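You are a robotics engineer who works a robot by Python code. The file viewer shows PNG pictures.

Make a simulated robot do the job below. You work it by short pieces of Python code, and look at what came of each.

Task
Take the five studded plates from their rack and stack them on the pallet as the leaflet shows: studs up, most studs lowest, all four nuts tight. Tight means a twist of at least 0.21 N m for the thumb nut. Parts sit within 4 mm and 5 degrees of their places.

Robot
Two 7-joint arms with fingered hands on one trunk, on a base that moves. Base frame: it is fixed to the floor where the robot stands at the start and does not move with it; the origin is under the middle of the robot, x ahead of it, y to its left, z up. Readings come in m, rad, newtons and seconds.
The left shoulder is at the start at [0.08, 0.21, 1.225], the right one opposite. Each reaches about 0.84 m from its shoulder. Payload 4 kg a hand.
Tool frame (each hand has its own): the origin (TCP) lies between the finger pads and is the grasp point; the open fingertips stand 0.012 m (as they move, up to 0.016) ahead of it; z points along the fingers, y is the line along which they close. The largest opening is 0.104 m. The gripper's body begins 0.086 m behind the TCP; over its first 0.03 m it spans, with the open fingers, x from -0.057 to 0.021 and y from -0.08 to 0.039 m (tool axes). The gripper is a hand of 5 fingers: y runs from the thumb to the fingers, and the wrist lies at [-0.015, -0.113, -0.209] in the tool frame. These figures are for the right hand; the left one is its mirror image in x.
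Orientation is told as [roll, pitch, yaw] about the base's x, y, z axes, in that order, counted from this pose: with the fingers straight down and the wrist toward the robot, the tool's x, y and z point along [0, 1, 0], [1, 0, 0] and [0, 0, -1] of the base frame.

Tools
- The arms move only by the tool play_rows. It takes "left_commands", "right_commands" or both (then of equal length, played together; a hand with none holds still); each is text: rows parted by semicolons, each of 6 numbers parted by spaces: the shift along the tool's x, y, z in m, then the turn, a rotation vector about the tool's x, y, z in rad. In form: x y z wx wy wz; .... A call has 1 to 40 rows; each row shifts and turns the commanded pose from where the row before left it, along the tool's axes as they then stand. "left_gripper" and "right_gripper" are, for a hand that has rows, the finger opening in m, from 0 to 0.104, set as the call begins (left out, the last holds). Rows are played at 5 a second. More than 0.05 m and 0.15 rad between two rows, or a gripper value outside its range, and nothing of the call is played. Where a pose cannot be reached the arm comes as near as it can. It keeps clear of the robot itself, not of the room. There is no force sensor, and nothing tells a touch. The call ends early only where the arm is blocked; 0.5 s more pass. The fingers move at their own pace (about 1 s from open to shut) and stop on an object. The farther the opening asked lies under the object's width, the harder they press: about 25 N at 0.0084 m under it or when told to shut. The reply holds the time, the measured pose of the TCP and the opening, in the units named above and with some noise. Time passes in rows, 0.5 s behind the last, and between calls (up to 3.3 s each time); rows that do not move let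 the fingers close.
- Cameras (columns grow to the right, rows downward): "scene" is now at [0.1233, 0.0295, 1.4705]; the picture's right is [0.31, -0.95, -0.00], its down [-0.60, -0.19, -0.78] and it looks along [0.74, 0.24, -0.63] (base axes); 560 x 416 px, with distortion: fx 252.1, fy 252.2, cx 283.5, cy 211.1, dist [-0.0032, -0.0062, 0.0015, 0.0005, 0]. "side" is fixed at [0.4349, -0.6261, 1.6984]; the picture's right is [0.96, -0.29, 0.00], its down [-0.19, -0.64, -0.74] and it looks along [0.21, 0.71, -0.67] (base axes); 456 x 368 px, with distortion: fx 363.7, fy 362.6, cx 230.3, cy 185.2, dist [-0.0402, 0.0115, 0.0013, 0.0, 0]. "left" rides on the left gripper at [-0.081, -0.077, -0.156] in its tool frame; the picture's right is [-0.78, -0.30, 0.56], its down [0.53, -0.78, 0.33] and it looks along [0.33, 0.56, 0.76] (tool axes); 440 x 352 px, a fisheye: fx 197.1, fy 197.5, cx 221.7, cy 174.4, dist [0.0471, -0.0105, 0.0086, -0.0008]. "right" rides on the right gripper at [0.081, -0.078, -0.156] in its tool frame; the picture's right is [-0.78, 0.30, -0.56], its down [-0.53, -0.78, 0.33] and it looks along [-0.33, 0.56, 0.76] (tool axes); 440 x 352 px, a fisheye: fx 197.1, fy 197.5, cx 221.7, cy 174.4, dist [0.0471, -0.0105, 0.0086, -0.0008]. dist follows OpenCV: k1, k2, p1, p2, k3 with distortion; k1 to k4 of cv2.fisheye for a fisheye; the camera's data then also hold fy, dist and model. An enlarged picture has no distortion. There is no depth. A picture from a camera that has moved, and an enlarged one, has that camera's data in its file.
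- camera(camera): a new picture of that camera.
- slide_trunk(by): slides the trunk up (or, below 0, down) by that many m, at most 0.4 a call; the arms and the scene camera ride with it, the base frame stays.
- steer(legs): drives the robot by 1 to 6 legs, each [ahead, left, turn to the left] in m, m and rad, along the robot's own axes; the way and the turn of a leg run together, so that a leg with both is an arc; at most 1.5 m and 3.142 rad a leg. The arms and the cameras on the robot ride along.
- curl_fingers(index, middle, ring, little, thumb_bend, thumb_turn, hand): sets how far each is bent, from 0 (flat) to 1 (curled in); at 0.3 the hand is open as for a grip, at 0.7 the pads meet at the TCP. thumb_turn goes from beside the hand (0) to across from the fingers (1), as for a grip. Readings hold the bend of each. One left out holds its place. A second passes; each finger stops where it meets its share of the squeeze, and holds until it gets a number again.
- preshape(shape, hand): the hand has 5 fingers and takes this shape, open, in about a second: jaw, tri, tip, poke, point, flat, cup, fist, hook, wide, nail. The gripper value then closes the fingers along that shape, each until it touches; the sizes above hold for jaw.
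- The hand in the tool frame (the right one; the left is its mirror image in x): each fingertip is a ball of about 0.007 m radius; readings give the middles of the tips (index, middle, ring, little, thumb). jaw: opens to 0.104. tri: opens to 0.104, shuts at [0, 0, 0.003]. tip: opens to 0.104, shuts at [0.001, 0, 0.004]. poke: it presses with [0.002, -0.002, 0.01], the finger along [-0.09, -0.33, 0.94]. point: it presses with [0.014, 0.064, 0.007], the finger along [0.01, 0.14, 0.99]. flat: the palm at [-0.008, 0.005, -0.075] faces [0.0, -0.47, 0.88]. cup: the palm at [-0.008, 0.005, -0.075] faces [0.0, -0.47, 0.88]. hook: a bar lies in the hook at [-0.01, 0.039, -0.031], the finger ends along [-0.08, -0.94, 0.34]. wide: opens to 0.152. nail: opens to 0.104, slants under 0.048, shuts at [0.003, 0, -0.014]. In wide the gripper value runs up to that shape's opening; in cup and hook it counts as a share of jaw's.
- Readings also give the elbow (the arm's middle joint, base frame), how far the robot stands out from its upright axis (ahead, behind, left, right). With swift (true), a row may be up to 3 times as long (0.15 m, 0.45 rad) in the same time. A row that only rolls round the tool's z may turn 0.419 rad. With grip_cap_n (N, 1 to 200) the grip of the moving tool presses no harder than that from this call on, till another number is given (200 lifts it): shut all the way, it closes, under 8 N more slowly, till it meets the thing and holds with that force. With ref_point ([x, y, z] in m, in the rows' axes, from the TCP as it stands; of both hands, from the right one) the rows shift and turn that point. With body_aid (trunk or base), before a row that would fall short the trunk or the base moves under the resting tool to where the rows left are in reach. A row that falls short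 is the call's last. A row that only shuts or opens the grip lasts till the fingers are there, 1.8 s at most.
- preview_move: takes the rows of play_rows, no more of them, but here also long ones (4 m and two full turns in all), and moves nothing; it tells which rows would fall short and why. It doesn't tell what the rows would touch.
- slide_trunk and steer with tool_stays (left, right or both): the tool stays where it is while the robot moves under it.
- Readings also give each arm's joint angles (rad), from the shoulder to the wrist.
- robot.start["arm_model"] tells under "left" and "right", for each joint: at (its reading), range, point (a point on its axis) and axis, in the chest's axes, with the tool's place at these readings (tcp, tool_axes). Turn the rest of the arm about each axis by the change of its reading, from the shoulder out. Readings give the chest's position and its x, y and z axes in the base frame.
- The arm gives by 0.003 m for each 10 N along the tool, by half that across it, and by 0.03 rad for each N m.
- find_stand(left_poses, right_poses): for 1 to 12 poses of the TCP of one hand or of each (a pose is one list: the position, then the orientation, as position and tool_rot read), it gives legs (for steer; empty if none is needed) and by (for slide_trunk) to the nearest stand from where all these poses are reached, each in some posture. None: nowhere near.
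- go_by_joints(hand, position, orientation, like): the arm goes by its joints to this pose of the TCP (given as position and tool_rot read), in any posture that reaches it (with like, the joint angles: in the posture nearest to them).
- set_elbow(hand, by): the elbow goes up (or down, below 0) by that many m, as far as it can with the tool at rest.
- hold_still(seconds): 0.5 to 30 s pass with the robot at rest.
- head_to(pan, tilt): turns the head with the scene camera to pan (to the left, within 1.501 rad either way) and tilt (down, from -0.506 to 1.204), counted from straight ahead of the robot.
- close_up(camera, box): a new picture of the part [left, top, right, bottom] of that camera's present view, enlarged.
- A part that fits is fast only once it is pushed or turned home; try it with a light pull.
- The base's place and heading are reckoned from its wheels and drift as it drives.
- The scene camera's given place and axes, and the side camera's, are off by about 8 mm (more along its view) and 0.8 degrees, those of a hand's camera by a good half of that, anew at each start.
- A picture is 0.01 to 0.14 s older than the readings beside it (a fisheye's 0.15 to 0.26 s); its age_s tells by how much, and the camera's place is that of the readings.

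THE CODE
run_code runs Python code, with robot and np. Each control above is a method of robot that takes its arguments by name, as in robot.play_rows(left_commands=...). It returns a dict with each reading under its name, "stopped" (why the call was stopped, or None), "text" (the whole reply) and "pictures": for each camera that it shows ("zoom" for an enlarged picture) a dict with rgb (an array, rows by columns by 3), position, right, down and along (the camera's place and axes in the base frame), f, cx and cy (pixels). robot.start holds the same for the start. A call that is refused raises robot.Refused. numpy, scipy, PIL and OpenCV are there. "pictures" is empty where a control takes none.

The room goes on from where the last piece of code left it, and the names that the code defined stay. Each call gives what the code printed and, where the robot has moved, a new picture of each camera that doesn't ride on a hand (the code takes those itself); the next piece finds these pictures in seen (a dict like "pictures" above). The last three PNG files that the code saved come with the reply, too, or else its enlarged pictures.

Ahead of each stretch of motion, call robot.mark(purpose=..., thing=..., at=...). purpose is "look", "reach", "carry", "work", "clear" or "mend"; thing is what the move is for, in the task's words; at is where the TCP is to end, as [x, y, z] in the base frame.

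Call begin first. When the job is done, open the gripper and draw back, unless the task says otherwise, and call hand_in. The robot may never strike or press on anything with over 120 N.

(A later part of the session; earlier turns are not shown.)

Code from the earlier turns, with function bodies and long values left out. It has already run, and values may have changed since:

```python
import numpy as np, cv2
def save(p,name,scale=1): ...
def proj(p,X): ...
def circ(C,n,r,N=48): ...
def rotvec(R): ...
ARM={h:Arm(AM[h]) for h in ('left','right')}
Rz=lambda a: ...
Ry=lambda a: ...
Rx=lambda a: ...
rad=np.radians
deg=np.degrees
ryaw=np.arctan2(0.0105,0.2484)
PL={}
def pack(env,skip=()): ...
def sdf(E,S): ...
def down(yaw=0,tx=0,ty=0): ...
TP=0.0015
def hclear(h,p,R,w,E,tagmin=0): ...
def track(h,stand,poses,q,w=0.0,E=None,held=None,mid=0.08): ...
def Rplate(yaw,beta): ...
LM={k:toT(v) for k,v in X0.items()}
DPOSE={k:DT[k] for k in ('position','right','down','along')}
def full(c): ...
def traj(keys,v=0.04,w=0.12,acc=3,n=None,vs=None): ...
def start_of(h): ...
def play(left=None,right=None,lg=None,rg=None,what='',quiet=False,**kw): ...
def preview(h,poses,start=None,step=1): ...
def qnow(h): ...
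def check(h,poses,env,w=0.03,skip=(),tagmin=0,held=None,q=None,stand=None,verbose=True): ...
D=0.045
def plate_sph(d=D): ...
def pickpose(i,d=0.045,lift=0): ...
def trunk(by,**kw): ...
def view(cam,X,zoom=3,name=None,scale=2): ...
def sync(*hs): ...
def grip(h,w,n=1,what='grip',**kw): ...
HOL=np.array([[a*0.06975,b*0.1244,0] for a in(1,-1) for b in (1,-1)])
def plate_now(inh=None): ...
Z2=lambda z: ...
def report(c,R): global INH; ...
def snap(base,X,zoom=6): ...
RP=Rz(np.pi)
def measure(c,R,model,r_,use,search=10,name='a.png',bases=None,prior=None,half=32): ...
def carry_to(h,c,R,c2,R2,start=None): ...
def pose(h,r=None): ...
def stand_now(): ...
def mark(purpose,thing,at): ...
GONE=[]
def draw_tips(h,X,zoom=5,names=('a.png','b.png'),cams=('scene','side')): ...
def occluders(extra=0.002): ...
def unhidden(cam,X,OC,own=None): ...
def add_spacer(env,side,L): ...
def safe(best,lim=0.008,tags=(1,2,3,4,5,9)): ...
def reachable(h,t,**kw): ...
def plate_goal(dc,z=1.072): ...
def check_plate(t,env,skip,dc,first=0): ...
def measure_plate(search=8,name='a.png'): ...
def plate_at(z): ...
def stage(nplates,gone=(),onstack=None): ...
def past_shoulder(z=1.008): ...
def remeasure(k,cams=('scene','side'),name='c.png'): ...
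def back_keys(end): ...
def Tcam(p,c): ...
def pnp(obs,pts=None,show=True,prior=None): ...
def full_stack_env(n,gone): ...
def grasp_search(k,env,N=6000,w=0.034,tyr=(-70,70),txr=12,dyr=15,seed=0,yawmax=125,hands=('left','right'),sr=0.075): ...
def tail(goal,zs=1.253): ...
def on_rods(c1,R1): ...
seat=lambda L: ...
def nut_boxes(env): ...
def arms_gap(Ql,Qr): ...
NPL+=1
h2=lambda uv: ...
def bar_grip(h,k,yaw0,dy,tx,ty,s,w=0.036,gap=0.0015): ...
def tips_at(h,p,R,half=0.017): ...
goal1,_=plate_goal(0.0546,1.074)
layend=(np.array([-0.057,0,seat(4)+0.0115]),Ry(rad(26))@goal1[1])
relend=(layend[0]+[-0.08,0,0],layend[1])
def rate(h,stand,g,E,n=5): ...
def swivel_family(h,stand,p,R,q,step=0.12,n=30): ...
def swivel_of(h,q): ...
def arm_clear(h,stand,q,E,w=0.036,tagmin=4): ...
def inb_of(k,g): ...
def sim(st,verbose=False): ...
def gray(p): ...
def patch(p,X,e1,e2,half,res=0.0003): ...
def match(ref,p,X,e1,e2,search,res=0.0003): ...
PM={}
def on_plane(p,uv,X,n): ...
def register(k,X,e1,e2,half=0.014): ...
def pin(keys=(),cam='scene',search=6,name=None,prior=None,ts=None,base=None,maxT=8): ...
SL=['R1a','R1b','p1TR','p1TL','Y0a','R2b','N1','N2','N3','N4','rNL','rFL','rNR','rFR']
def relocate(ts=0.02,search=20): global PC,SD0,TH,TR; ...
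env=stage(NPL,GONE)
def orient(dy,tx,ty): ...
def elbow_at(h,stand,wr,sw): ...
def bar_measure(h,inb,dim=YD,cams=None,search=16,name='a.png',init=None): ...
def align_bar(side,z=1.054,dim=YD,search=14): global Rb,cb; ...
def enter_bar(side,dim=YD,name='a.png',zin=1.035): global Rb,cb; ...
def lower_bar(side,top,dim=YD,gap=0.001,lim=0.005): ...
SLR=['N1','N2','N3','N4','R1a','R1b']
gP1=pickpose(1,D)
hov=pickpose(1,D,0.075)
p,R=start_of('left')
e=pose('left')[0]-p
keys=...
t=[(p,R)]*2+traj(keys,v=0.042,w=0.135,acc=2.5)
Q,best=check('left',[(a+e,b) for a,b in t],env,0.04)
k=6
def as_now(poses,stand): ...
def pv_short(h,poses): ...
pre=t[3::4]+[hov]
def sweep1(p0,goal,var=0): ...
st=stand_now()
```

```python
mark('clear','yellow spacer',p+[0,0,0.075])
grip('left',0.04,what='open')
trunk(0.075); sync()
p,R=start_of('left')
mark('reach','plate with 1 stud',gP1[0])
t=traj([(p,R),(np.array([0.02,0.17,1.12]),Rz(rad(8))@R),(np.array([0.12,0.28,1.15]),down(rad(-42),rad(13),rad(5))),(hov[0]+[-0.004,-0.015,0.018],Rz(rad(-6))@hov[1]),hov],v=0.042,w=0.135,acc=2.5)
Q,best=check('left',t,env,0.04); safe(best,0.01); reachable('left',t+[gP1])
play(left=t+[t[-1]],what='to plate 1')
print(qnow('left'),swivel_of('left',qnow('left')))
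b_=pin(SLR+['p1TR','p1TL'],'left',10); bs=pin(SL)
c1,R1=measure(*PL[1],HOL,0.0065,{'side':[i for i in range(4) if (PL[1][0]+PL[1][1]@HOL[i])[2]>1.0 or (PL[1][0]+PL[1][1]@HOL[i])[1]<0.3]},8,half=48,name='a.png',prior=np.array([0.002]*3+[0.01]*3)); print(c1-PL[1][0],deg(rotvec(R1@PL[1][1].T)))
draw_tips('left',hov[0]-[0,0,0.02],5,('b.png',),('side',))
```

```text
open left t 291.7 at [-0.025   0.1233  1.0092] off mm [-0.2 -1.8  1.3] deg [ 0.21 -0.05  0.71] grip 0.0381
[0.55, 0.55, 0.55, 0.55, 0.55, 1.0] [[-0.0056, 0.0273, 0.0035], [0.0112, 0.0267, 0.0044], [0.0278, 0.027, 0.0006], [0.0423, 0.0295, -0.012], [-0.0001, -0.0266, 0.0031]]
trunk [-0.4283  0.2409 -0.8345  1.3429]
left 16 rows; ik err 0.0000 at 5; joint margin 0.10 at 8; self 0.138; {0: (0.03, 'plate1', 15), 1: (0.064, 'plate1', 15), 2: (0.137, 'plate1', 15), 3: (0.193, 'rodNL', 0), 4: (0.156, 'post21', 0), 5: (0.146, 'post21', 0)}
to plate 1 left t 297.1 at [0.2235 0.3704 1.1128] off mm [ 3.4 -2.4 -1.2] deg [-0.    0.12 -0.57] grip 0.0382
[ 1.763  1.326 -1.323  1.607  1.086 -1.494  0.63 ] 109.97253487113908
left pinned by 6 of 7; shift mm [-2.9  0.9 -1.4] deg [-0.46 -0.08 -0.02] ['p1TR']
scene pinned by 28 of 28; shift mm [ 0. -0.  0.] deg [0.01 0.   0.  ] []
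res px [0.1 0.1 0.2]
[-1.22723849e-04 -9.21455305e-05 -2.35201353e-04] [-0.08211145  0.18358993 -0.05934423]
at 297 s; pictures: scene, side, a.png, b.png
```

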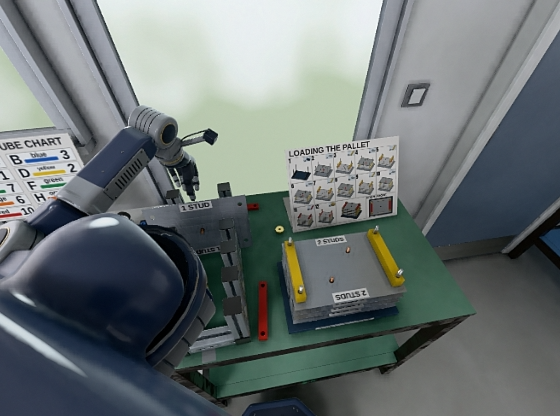

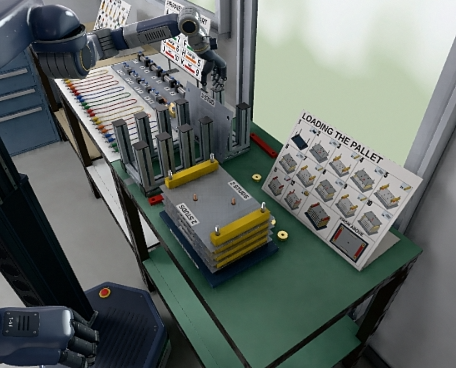

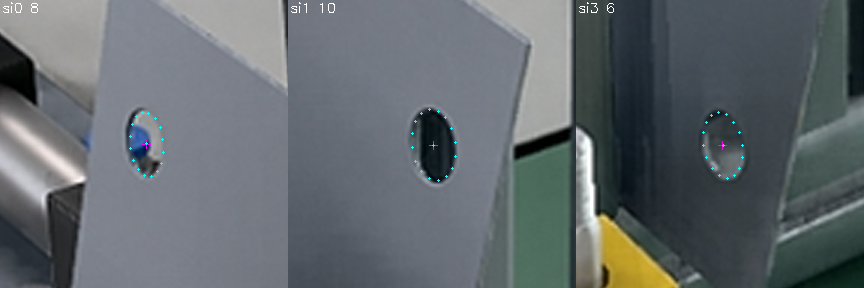

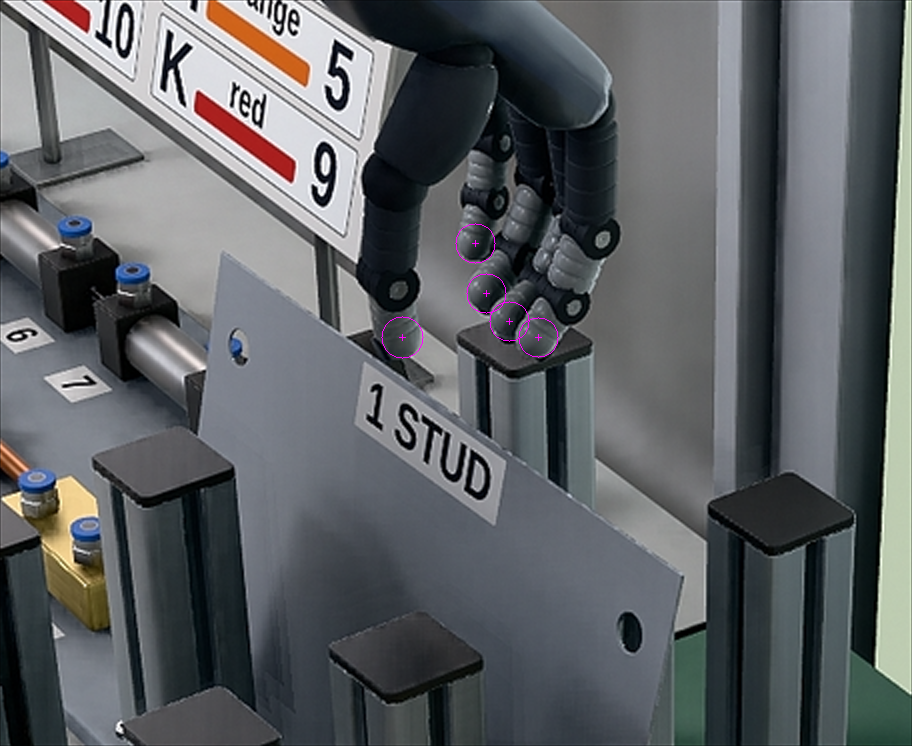

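```python
sync('left'); tg=(gP1[0]+[0.0015,0,0],gP1[1])
tl=traj([start_of('left'),tg],v=0.016,acc=2)
Ql,bl=check('left',tl,env,0.04); safe(bl,0.01); reachable('left',tl)
play(left=tl,what='down P1'); grip('left',0)
bs=pin([k for k in SL if k[0]!='p'])
for k in ('Tc0','Tc1'): PM.pop(k,None)
X=PL[1][0]+HOL@PL[1][1].T
c1,R1=measure(*PL[1],HOL,0.0065,{'scene':[1,3],'side':[0,1,3]},10,bases={'scene':bs},half=48,name='a.png'); report(c1,R1)
print(PL[1][0], deg(rotvec(R1@PL[1][1].T)))
```

```text
left 7 rows; ik err 0.0000 at 6; joint margin 0.03 at 6; self 0.269; {0: (0.003, 'studs1', 6), 1: (0.019, 'plate1', 6), 2: (0.068, 'plate1', 6), 3: (0.128, 'plate1', 6), 4: (0.14, 'post11', 6), 5: (0.135, 'post01', 6)}
down P1 left t 298.8 at [0.2035 0.3728 1.0419] off mm [-0.3  0.7  0.7] deg [-0.01  0.24 -0.11] grip 0.0382
grip left t 301.3 at [0.2033 0.3728 1.042 ] off mm [-0.5  0.7  0.8] deg [-0.29  0.23 -0.27] grip 0.0
[0.7, 0.71, 0.71, 0.72, 0.7, 1.0] [[-0.0065, 0.0033, 0.0041], [0.0123, 0.0041, 0.0027], [0.027, 0.0029, 0.0007], [0.043, 0.003, -0.0119], [0.0002, -0.0078, 0.0012]]
scene pinned by 24 of 24; shift mm [-0.1 -0.  -0. ] deg [0.01 0.   0.  ] []
res px [0.2 0.8 0.2 0.1 0.5]
plate centre [0.1872 0.3746 0.9888] in hand [ 0.0026 -0.0027  0.0555] turned in hand deg [-1.16  0.25 -0.45] TCP on plate [ 0.0554 -0.0024 -0.0038]
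[0.18918458 0.37454289 0.98826087] [ 0.11130646 -0.9204082   0.10895394]
at 301 s; pictures: scene, side, a.png
```

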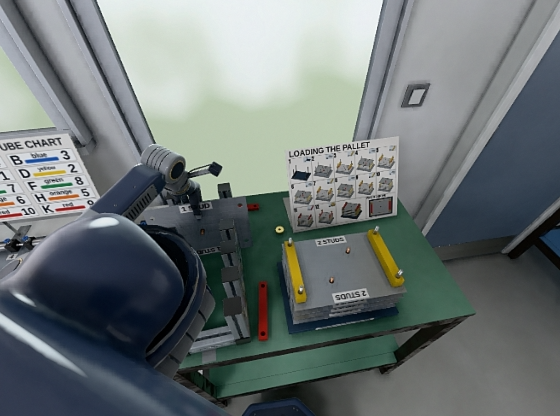

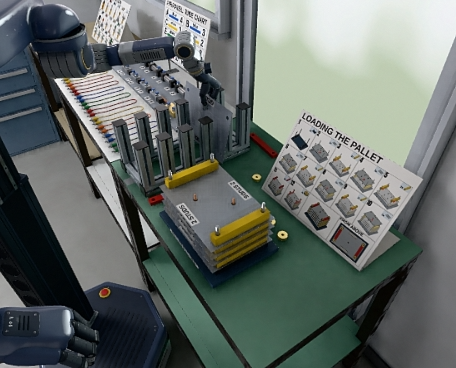

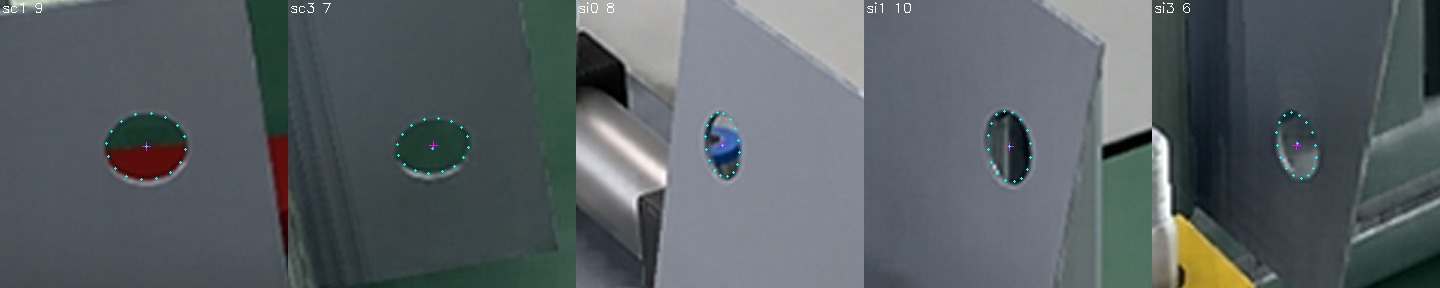

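```python
dc=0.0554; goal,inh_exp=plate_goal(dc,1.076); sync('left'); p0,R0_=start_of('left')
for var in (0,1,2):
    K=sweep1(p0,goal,var); K=[(p0+[0.004,0,0.05],Rplate(ryaw,rad(12.5)))]+K
    t=traj([(p0,R0_)]+K,v=0.042,w=0.135)
    Q,best=check('left',t,env,0.0,skip=('plate1','studs1'))
    cp=check_plate(t,env,('plate1','studs1'),dc); print(var,len(t),cp[:7],min(cp[7:]))
    E=pack(env,('plate1','studs1')); gsp=plate_sph(0.0995-dc); o=[]
    for p,R in t[:6]:
        S=gsp.copy(); S[:,:3]=S[:,:3]@R.T+p; d=sdf(E,S).min(0); o.append((round(float(d.min()),3),E[0][d.argmin()]))
    print(o, pv_short('left',t))
```

```text
left 37 rows; ik err 0.0000 at 0; joint margin 0.03 at 0; self 0.113; {0: (0.018, 'post41', 0), 1: (0.027, 'stack', 36), 2: (0.101, 'stack', 36), 3: (0.158, 'rodNL', 36), 4: (0.151, 'post11', 0), 5: (0.147, 'post01', 0)}
0 37 [(-0.004, 'post4-1'), (-0.004, 'post4-1'), (-0.002, 'post4-1'), (0.001, 'post4-1'), (0.004, 'post4-1'), (0.022, 'post4-1'), (0.046, 'post41')] (0.02, 'rodFR')
[(0.0, 'post3-1'), (0.004, 'post3-1'), (0.008, 'post31'), (0.012, 'post31'), (0.016, 'post31'), (0.027, 'post3-1')] every row is in reach
left 37 rows; ik err 0.0000 at 0; joint margin 0.03 at 0; self 0.113; {0: (0.018, 'post41', 0), 1: (0.027, 'stack', 36), 2: (0.101, 'stack', 36), 3: (0.158, 'rodNL', 36), 4: (0.151, 'post11', 0), 5: (0.147, 'post01', 0)}
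1 37 [(-0.004, 'post4-1'), (-0.004, 'post4-1'), (-0.002, 'post4-1'), (0.001, 'post4-1'), (0.003, 'post4-1'), (0.022, 'post4-1'), (0.046, 'post41')] (0.02, 'rodFR')
[(0.0, 'post3-1'), (0.004, 'post3-1'), (0.008, 'post31'), (0.012, 'post31'), (0.016, 'post31'), (0.027, 'post3-1')] every row is in reach
left 38 rows; ik err 0.0000 at 0; joint margin 0.03 at 0; self 0.113; {0: (0.018, 'post41', 0), 1: (0.027, 'stack', 37), 2: (0.101, 'stack', 37), 3: (0.158, 'rodNL', 37), 4: (0.151, 'post11', 0), 5: (0.147, 'post01', 0)}
2 38 [(-0.004, 'post4-1'), (-0.004, 'post4-1'), (-0.001, 'post4-1'), (0.002, 'post4-1'), (0.004, 'post4-1'), (0.024, 'post4-1'), (0.047, 'post41')] (0.011, 'rodFL')
[(0.0, 'post3-1'), (0.004, 'post3-1'), (0.008, 'post31'), (0.013, 'post31'), (0.016, 'post31'), (0.028, 'post3-1')] every row is in reach
at 301 s; pictures: scene, side
```

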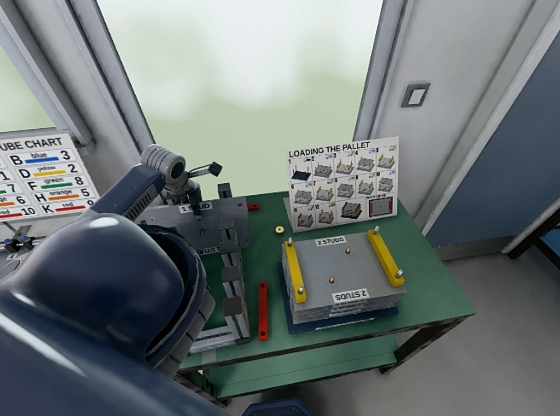

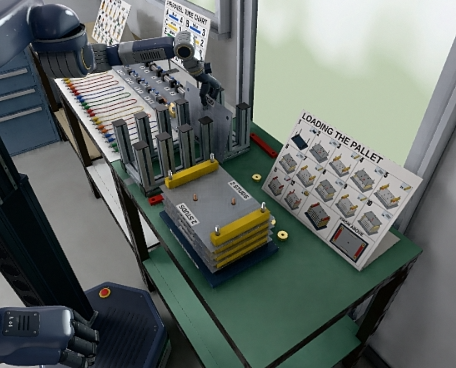

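```python
K=[(p0+[0.003,0,0.05],Rplate(ryaw,rad(12.5)))]+sweep1(p0,goal,1)
t=traj([(p0,R0_)]+K,v=0.042,w=0.135); reachable('left',t)
mark('carry','plate with 1 stud',goal[0]-[0,0,1.076-seat(4)])
play(left=t+[t[-1]]*2,what='sweep')
INH=inh_exp; NPL+=1
for k in ('p1TR','p1TL'): LM.pop(k,None)
for k in ('Ta0','Ta1','Tb0','Tb1'): PM.pop(k,None)
SL=['R1a','R1b','R2b','N2']; SLB=SL
c1,R1=measure_plate(32)
```

```text
sweep left t 310.2 at [-0.0523  0.0016  1.0718] off mm [ 3.3 -1.7 -3.3] deg [ 0.31 -0.01  0.24] grip 0.0
scene pinned by 5 of 5; shift mm [-0.   0.1 -0.1] deg [ 0.01  0.01 -0.01] []
res px [0.1 0.1 0.1 0.2]
plate centre [3.2000e-03 3.0000e-04 1.0752e+00] in hand [-0.0003  0.015   0.0535] turned in hand deg [-17.86  -0.63  -5.22] TCP on plate [ 0.0555  0.0003 -0.0022]
plate off level/yaw deg [-0.34 -1.21 -1.61]
holes - rod tips mm [[0.3, 2.9, 27.8], [7.3, 2.3, 26.5], [0.1, -1.1, 30.6], [7.2, -1.6, 29.2]]
at 310 s; pictures: scene, side, a.png
```

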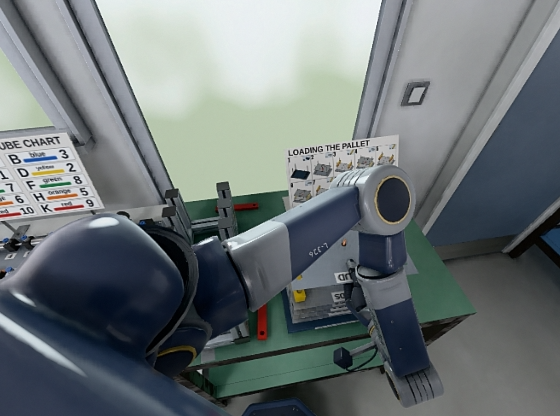

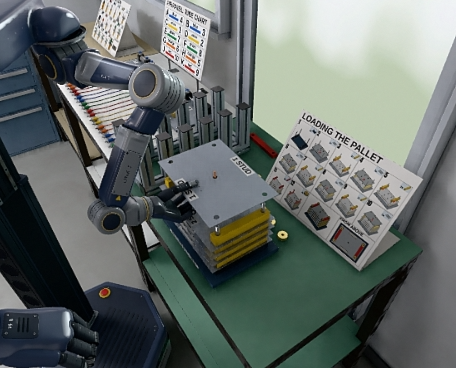

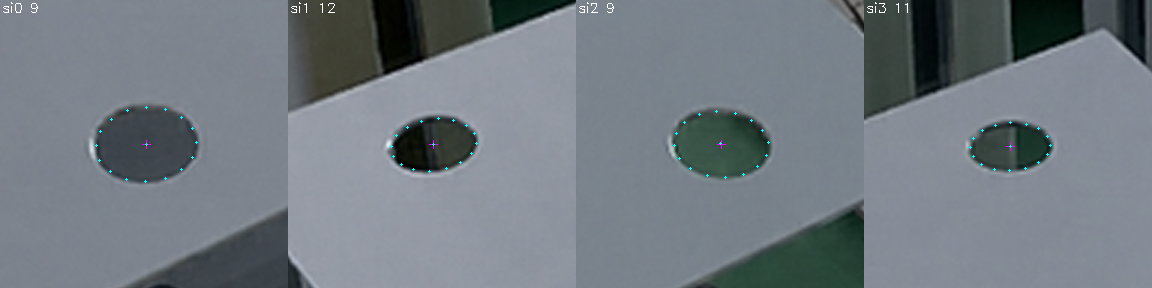

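```python
bs=pin(SL); za=Z2(snap(bs,c1,6)); zb=Z2(view('side',c1,6))
def ov(z,pts):
    im=z['rgb'].copy()
    for uv in proj(z,pts): cv2.circle(im,tuple(np.round(uv).astype(int)),1,(255,0,255),-1)
    return im
edge=np.vstack([c1+np.c_[np.full(60,sx*0.0995),np.linspace(-0.144,0.144,60),np.zeros(60)]@np.diag([1,1,1])@Rz(0).T@(R1@RP.T).T for sx in(-1,1)]+[c1+np.c_[np.linspace(-0.0995,0.0995,40),np.full(40,sy*0.144),np.zeros(40)]@(R1@RP.T).T for sy in(-1,1)])
ring=circ(c1,R1[:,2],0.0065,24)
ia=ov(za,np.vstack([ring,edge])); ib=ov(zb,np.vstack([ring,edge])); H=max(ia.shape[0],ib.shape[0])
save(np.hstack([np.pad(i,((0,H-i.shape[0]),(0,0),(0,0))) for i in (ia,ib)]),'a.png',0.9)
bl=full('left'); save(ov(Z2(bl),np.vstack([edge]+[circ(x,R1[:,2],0.0065,16) for x in c1+HOL@R1.T])),'b.png')
save(ov(Z2(snap(bs,c1+[-0.03,0,0],3)),edge),'c.png')
```

```text
scene pinned by 5 of 5; shift mm [-0.   0.1 -0.1] deg [ 0.01  0.01 -0.01] []
at 310 s; pictures: a.png, b.png, c.png
```

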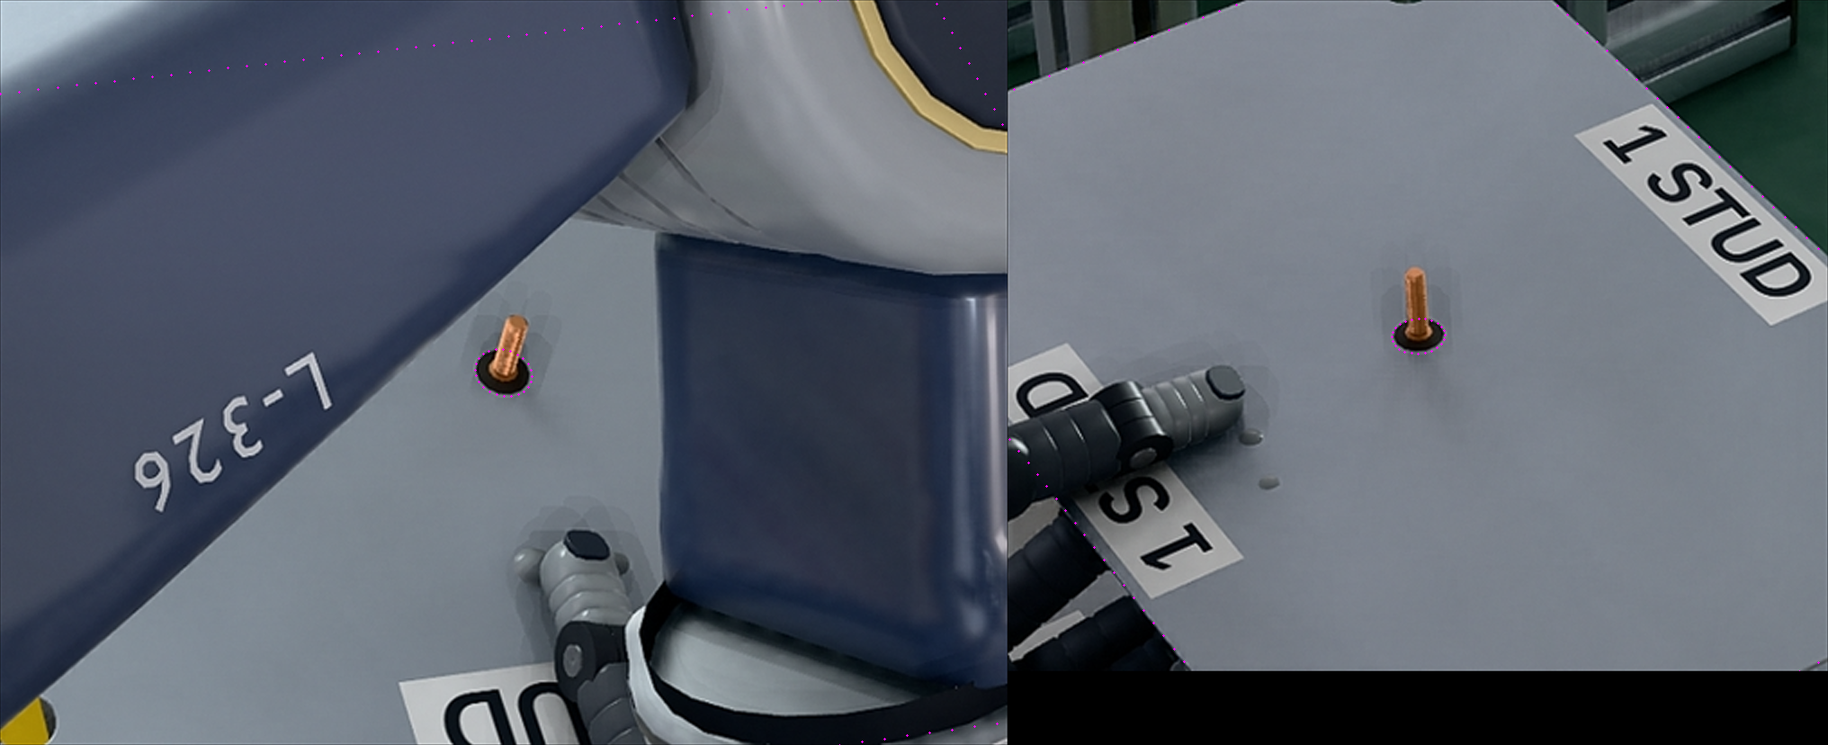

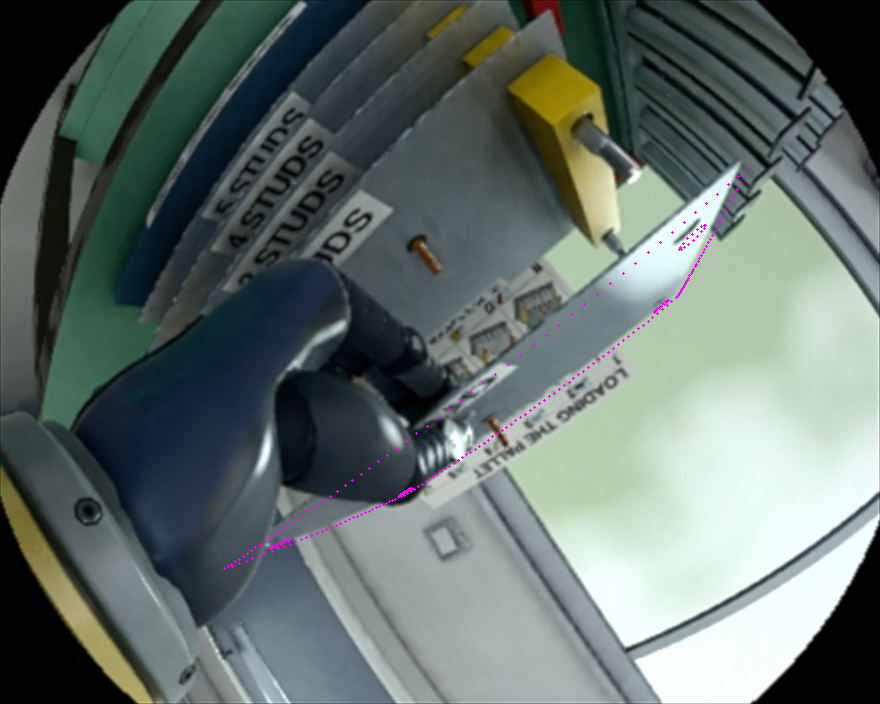

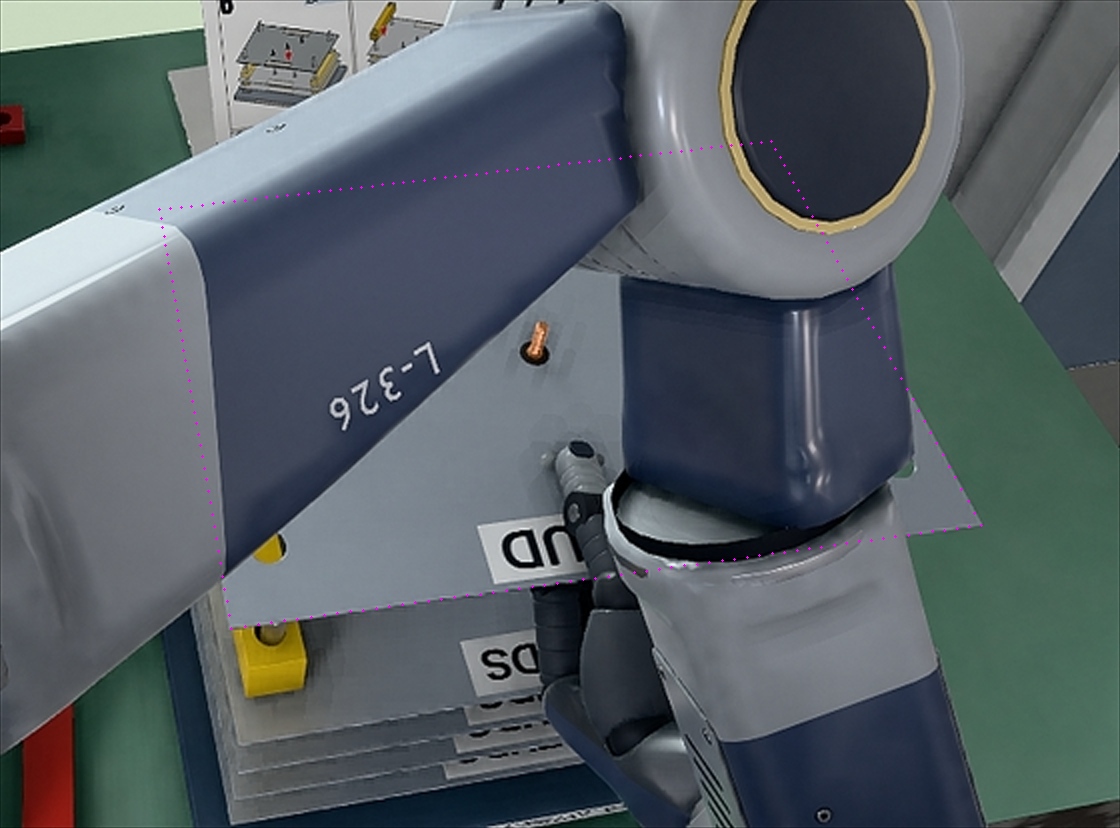

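```python
HOL5=np.vstack([HOL,[0,0,0]])
def measure_plate(search=8,name='a.png',init=None):
    bs=pin(SL); c,Rp=init or plate_now(); X=c+HOL5@Rp.T; OC=occluders(-0.006)
    use={'scene':list(np.where(unhidden(bs['position'],X,OC))[0]),'side':list(np.where(unhidden(DPOSE['position'],X,OC))[0])}
    c1,R1=measure(c,Rp,HOL5,0.0065,use,search,bases={'scene':bs},half=48,name=name); report(c1,R1)
    print('plate off level/yaw deg',deg(rotvec(R1@RP.T)).round(2)); X=c1+HOL@R1.T
    print('holes - rod tips mm',((X-np.array([LM[k] for k in('rNR','rNL','rFR','rFL')]))*1000).round(1).tolist())
    return c1,R1
def tilted(zfar,ph,du=0): return plate_at(zfar+0.06975*np.sin(rad(ph)))+[du,0,0],Ry(rad(ph))@RP
env=stage(NPL,GONE,NPL-1); nut_boxes(env); add_spacer(env,1,3); add_spacer(env,-1,3)
e_=pose('left')[0]-start_of('left')[0]
for zf,ph in ((1.0545,5),(1.0405,5),(1.031,7),(1.0205,9)):
    b_=carry_to('left',c1,R1,*tilted(zf,ph)); print(zf,ph,(b_[0]+e_).round(4),end=' '); check('left',[(b_[0]+e_,b_[1])],env,0.0)
tg=carry_to('left',c1,R1,*tilted(1.055,5))
t=traj([start_of('left'),tg],v=0.008,w=0.025,acc=2); reachable('left',t)
play(left=t+[t[-1]]*2,what='align')
c1,R1=measure_plate(10)
```

```text
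1.0545 5 [-5.5800e-02 -7.0000e-04  1.0636e+00] left 1 rows; ik err 0.0000 at 0; joint margin 0.15 at 0; self 0.119; {0: (0.033, 'stack', 0), 1: (0.023, 'stack', 0), 2: (0.103, 'stack', 0), 3: (0.161, 'rodNL', 0), 4: (0.183, 'stack', 0), 5: (0.237, 'rodNL', 0)}
1.0405 5 [-5.5800e-02 -7.0000e-04  1.0496e+00] left 1 rows; ik err 0.0000 at 0; joint margin 0.17 at 0; self 0.119; {0: (0.019, 'stack', 0), 1: (0.011, 'stack', 0), 2: (0.093, 'stack', 0), 3: (0.156, 'rodNL', 0), 4: (0.173, 'stack', 0), 5: (0.229, 'rodNL', 0)}
1.031 7 [-5.5500e-02 -7.0000e-04  1.0445e+00] left 1 rows; ik err 0.0000 at 0; joint margin 0.19 at 0; self 0.121; {0: (0.015, 'stack', 0), 1: (0.008, 'stack', 0), 2: (0.092, 'stack', 0), 3: (0.154, 'rodNL', 0), 4: (0.173, 'stack', 0), 5: (0.228, 'rodNL', 0)}
1.0205 9 [-5.5200e-02 -7.0000e-04  1.0385e+00] left 1 rows; ik err 0.0000 at 0; joint margin 0.20 at 0; self 0.122; {0: (0.01, 'stack', 0), 1: (0.003, 'stack', 0), 2: (0.09, 'stack', 0), 3: (0.152, 'rodNL', 0), 4: (0.172, 'stack', 0), 5: (0.228, 'rodNL', 0)}
align left t 312.0 at [-0.0575 -0.0016  1.0643] off mm [ 1.6 -2.6 -3. ] deg [ 0.12 -0.18  0.38] grip 0.0
scene pinned by 3 of 3; shift mm [ 0.   0.  -0.1] deg [ 0.01  0.01 -0.  ] []
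res px [0.4 0.  0.2 0.3 0.3 0.7]
plate centre [-0.0012 -0.      1.0611] in hand [-0.0013  0.016   0.0541] turned in hand deg [-18.21  -0.64  -4.28] TCP on plate [ 0.0564  0.0012 -0.0018]
plate off level/yaw deg [0.72 5.15 0.31]
holes - rod tips mm [[0.2, 0.1, 19.1], [-0.9, -0.4, 22.4], [-0.4, 0.9, 6.5], [-1.5, 0.4, 9.6]]
at 312 s; pictures: scene, side, a.png
```

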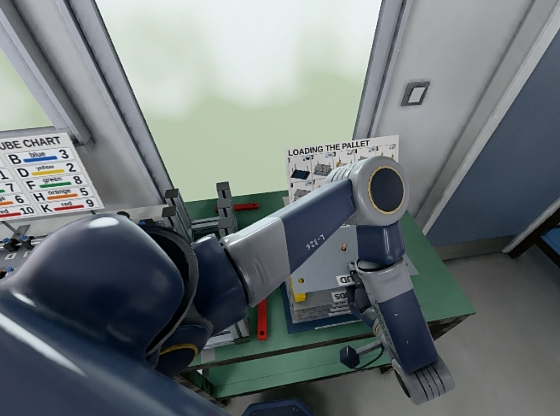

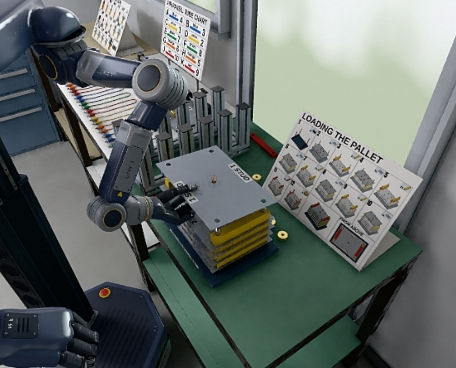

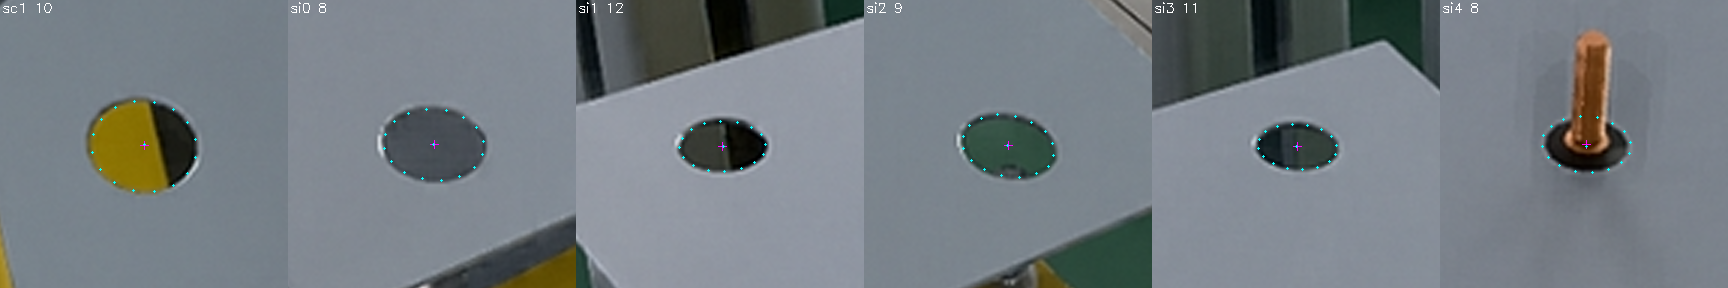

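```python
a=carry_to('left',c1,R1,*tilted(1.0525,5)); b_=carry_to('left',c1,R1,*tilted(1.040,5))
t=traj([start_of('left'),a,b_],v=0.005,w=0.01,acc=1.5)
play(left=t+[t[-1]],what='enter far')
c1,R1=measure_plate(8)
```

```text
enter far left t 313.6 at [-0.0572 -0.0012  1.0491] off mm [ 1.3 -2.3 -3. ] deg [ 0.37 -0.38  0.3 ] grip 0.0
scene pinned by 5 of 5; shift mm [-0.   0.1 -0.1] deg [ 0.01  0.01 -0.01] []
res px [0.7 0.1 0.3 0.6 0.4 1.1]
plate centre [-7.0000e-04 -2.0000e-04  1.0472e+00] in hand [-0.0012  0.0151  0.0544] turned in hand deg [-18.5   -0.54  -4.58] TCP on plate [ 0.0564  0.0011 -0.0031]
plate off level/yaw deg [-0.03  5.1  -0.19]
holes - rod tips mm [[-0.3, 0.6, 6.8], [0.6, 0.1, 6.7], [-0.9, 0.1, -5.7], [0.1, -0.4, -5.9]]
at 314 s; pictures: scene, side, a.png
```

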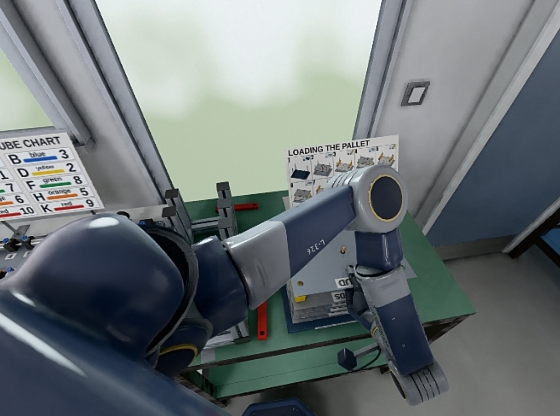

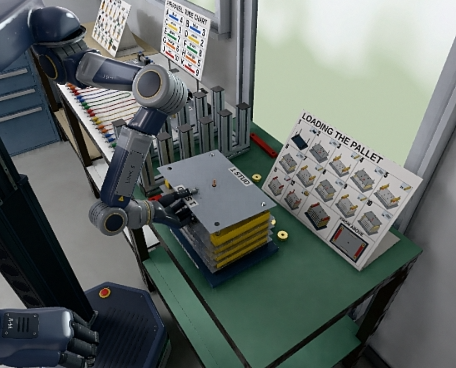

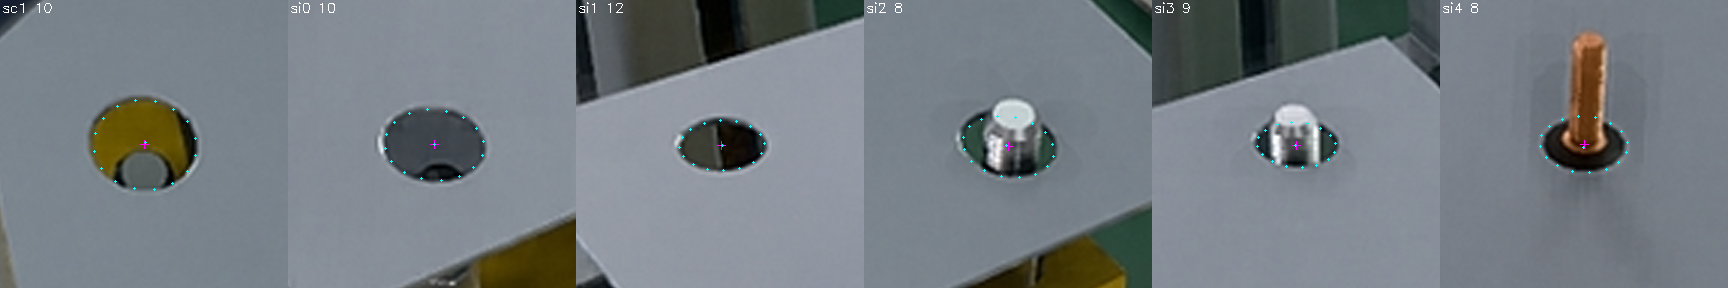

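```python
K=[carry_to('left',c1,R1,*tilted(zf,ph,0.0002)) for zf,ph in ((1.031,6.8),(1.0208,8.8))]
t=traj([start_of('left')]+K,v=0.004,w=0.018,acc=1.5); e_=pose('left')[0]-start_of('left')[0]
Q,best=check('left',[(p+e_,R) for p,R in t],env,0.0); reachable('left',t)
play(left=t+[t[-1]],what='enter near')
c1,R1=measure_plate(8)
```

```text
left 6 rows; ik err 0.0000 at 0; joint margin 0.16 at 1; self 0.118; {0: (0.009, 'stack', 5), 1: (0.002, 'stack', 5), 2: (0.09, 'stack', 5), 3: (0.152, 'rodNL', 5), 4: (0.169, 'stack', 5), 5: (0.216, 'rodNL', 5)}
enter near left t 315.3 at [-5.6500e-02 -8.0000e-04  1.0377e+00] off mm [ 1.2 -1.7 -2.5] deg [ 0.28 -0.05  0.41] grip 0.0
scene pinned by 5 of 5; shift mm [-0.   0.1  0. ] deg [ 0.01  0.   -0.  ] []
res px [0.4 0.3 0.1 0.7 0.6 0.7 0.8]
plate centre [ 1.0000e-04 -6.0000e-04  1.0323e+00] in hand [-0.0002  0.0145  0.055 ] turned in hand deg [-1.824e+01  1.000e-02 -4.890e+00] TCP on plate [ 0.0568  0.0007 -0.0035]
plate off level/yaw deg [-0.38  8.89 -0.46]
holes - rod tips mm [[0.6, 0.5, -2.6], [2.5, -0.0, -4.3], [-1.1, -0.7, -24.3], [0.8, -1.2, -26.1]]
at 315 s; pictures: scene, side
```

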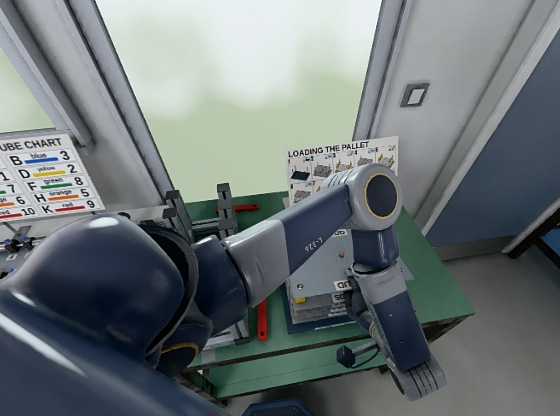

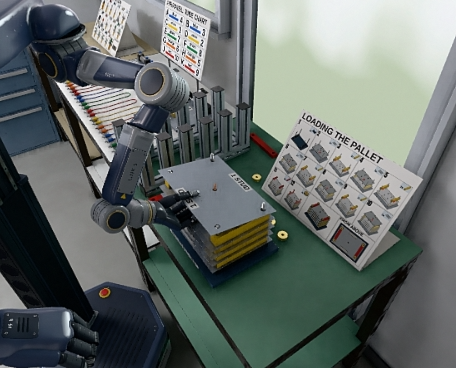

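```python
view('side',np.array([-0.03,0,1.035]),3.5,'b.png')
pm,Rm=pose('left'); pc,Rc=start_of('left'); e_=pm-pc
Rl=Rz(rad(0.3))@Rx(rad(0.2))@Ry(rad(-8.85))@Rc; xy=pm[:2]+[-0.001,0.0002]
K=[(np.r_[xy,seat(4)+hg]-e_,Ry(rad(ph))@Rl) for hg,ph in ((0.0158,18),(0.0102,26))]
t=traj([start_of('left')]+K,v=0.018,w=0.07,acc=3,vs=[0.005,0.005])
Q,best=check('left',[(p+e_,R) for p,R in t],env,0.0); reachable('left',t)
print([round(hclear('left',p+e_,R,0.0,pack(env))[0]*1000,1) for p,R in t])
```

```text
left 8 rows; ik err 0.0000 at 0; joint margin 0.20 at 0; self 0.121; {0: (0.009, 'stack', 6), 1: (0.003, 'stack', 0), 2: (0.091, 'stack', 0), 3: (0.148, 'rodNL', 7), 4: (0.172, 'stack', 0), 5: (0.227, 'rodNL', 1)}
[np.float64(2.8), np.float64(3.6), np.float64(5.0), np.float64(6.3), np.float64(6.4), np.float64(6.3), np.float64(6.3), np.float64(6.3)]
at 315 s; pictures: scene, side, b.png
```

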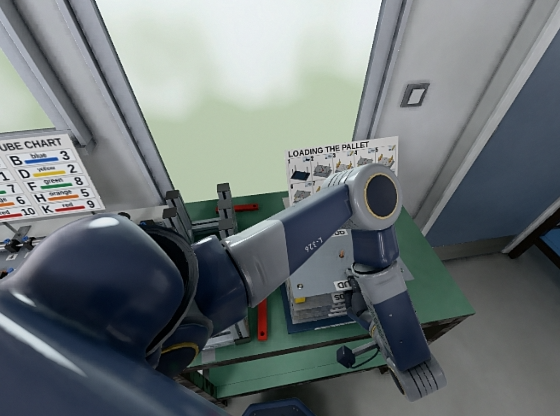

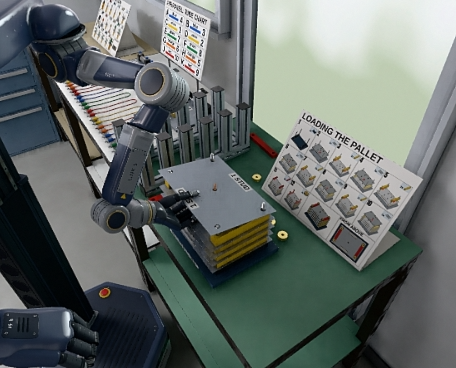

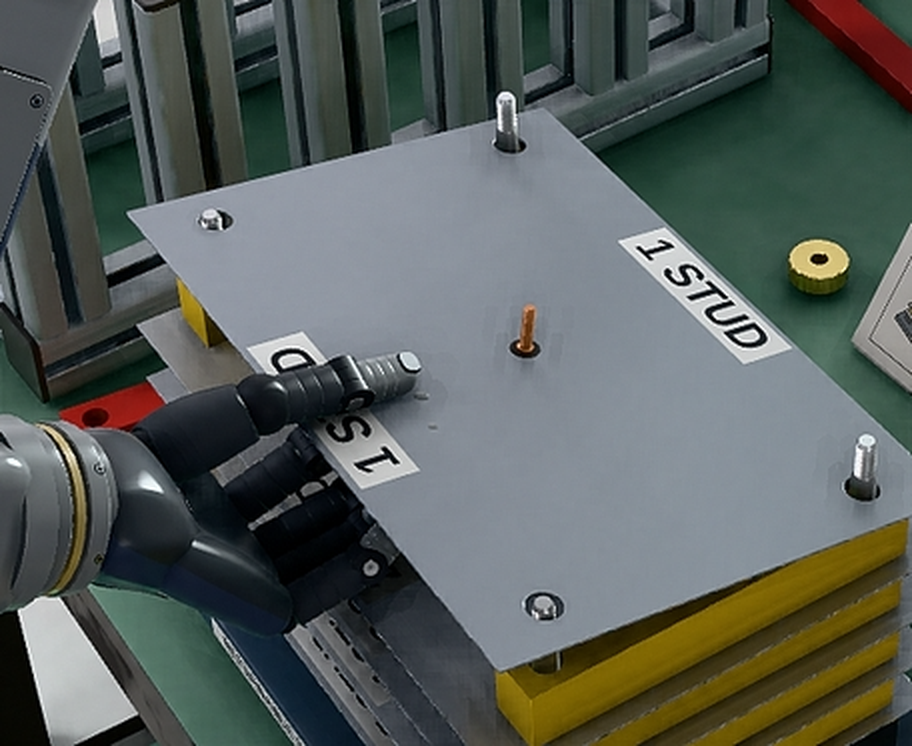

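```python
play(left=t+[t[-1]],what='lay')
c1,R1=measure_plate(12,init=tilted(1.019,5))
view('side',np.array([-0.03,0,1.025]),3.5,'b.png')
```

```text
lay left t 317.3 at [-5.520e-02 -6.000e-04  1.028e+00] off mm [ 3.5 -1.7 -1.5] deg [ 0.01 -0.93  0.35] grip 0.0
scene pinned by 2 of 2; shift mm [-0.1  0.1  0. ] deg [ 0.02  0.01 -0.01] []
res px [1.1 0.8 0.7 0.3 0.7 0.5 1.1]
plate centre [ 4.0000e-04 -7.0000e-04  1.0245e+00] in hand [-0.001  -0.0032  0.0556] turned in hand deg [ 1.76 -1.38 -4.22] TCP on plate [ 0.0557 -0.0005 -0.0015]
plate off level/yaw deg [0.03 5.13 0.41]
holes - rod tips mm [[2.2, -0.6, -16.0], [0.4, -1.2, -15.7], [1.6, 0.3, -28.6], [-0.1, -0.2, -28.5]]
at 317 s; pictures: scene, side, b.png
```

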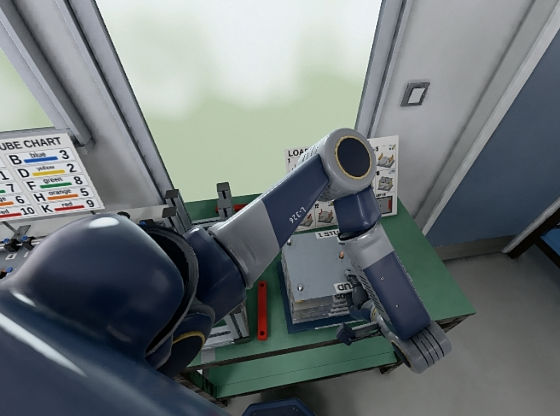

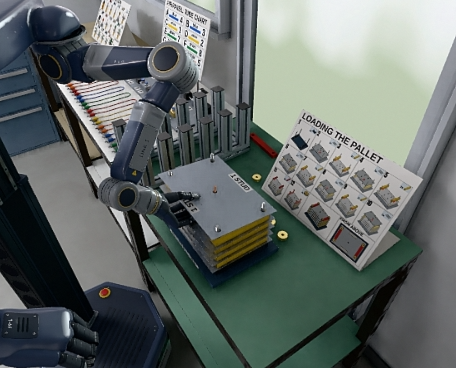

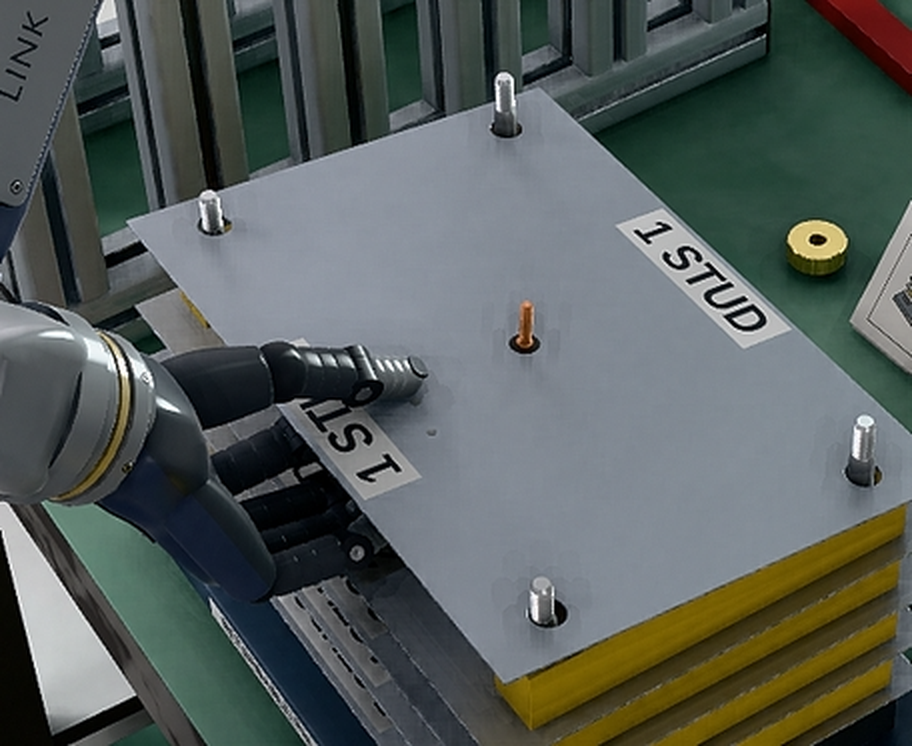

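```python
p,R=start_of('left'); dz=-0.0015
mark('clear','plate with 1 stud',p+[-0.08,0,0])
t=[(p+[-0.0005,0,dz/2],R),(p+[-0.001,0,dz],R),(p+[-0.003,0,dz],R)]
t+=traj([t[-1],(p+[-0.04,0,dz-0.0005],R),(p+[-0.08,0,0.003],R)],v=0.02,acc=2.5)
e_=pose('left')[0]-p
Q,best=check('left',[(p_+e_,R_) for p_,R_ in t],env,0.025); reachable('left',t)
play(left=t+[t[-1]],lg=0.025,what='release')
c1,R1=measure_plate(8,init=(plate_at(seat(4)+TP),RP)); print(c1)
view('side',np.array([-0.03,0,1.02]),3.2,'b.png')
```

```text
left 10 rows; ik err 0.0000 at 8; joint margin 0.23 at 8; self 0.086; {0: (0.002, 'stack', 1), 1: (0.001, 'stack', 2), 2: (0.1, 'stack', 1), 3: (0.147, 'rodNL', 1), 4: (0.181, 'rodNR', 0), 5: (0.219, 'rodNL', 7)}
release left t 320.9 at [-1.366e-01 -8.000e-04  1.031e+00] off mm [ 2.1 -1.9 -1.5] deg [ 0.17 -0.22  0.3 ] grip 0.0258
scene pinned by 5 of 5; shift mm [-0.  0. -0.] deg [ 0.01  0.01 -0.01] []
res px [1.4 0.9 0.3 0.3 0.6 0.3 1.1]
plate centre [-2.2000e-03  6.0000e-04  1.0171e+00] in hand [-0.0039 -0.0038  0.135 ] turned in hand deg [ 7.67 -1.3  -4.15] TCP on plate [0.1344 0.0012 0.014 ]
plate off level/yaw deg [ 0.18 -0.06  0.07]
holes - rod tips mm [[-1.5, 1.1, -30.0], [-1.8, 0.6, -29.1], [-1.6, 1.2, -29.9], [-1.8, 0.7, -29.2]]
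[-2.24123550e-03  5.97291062e-04  1.01712409e+00]
at 321 s; pictures: scene, side, b.png
```

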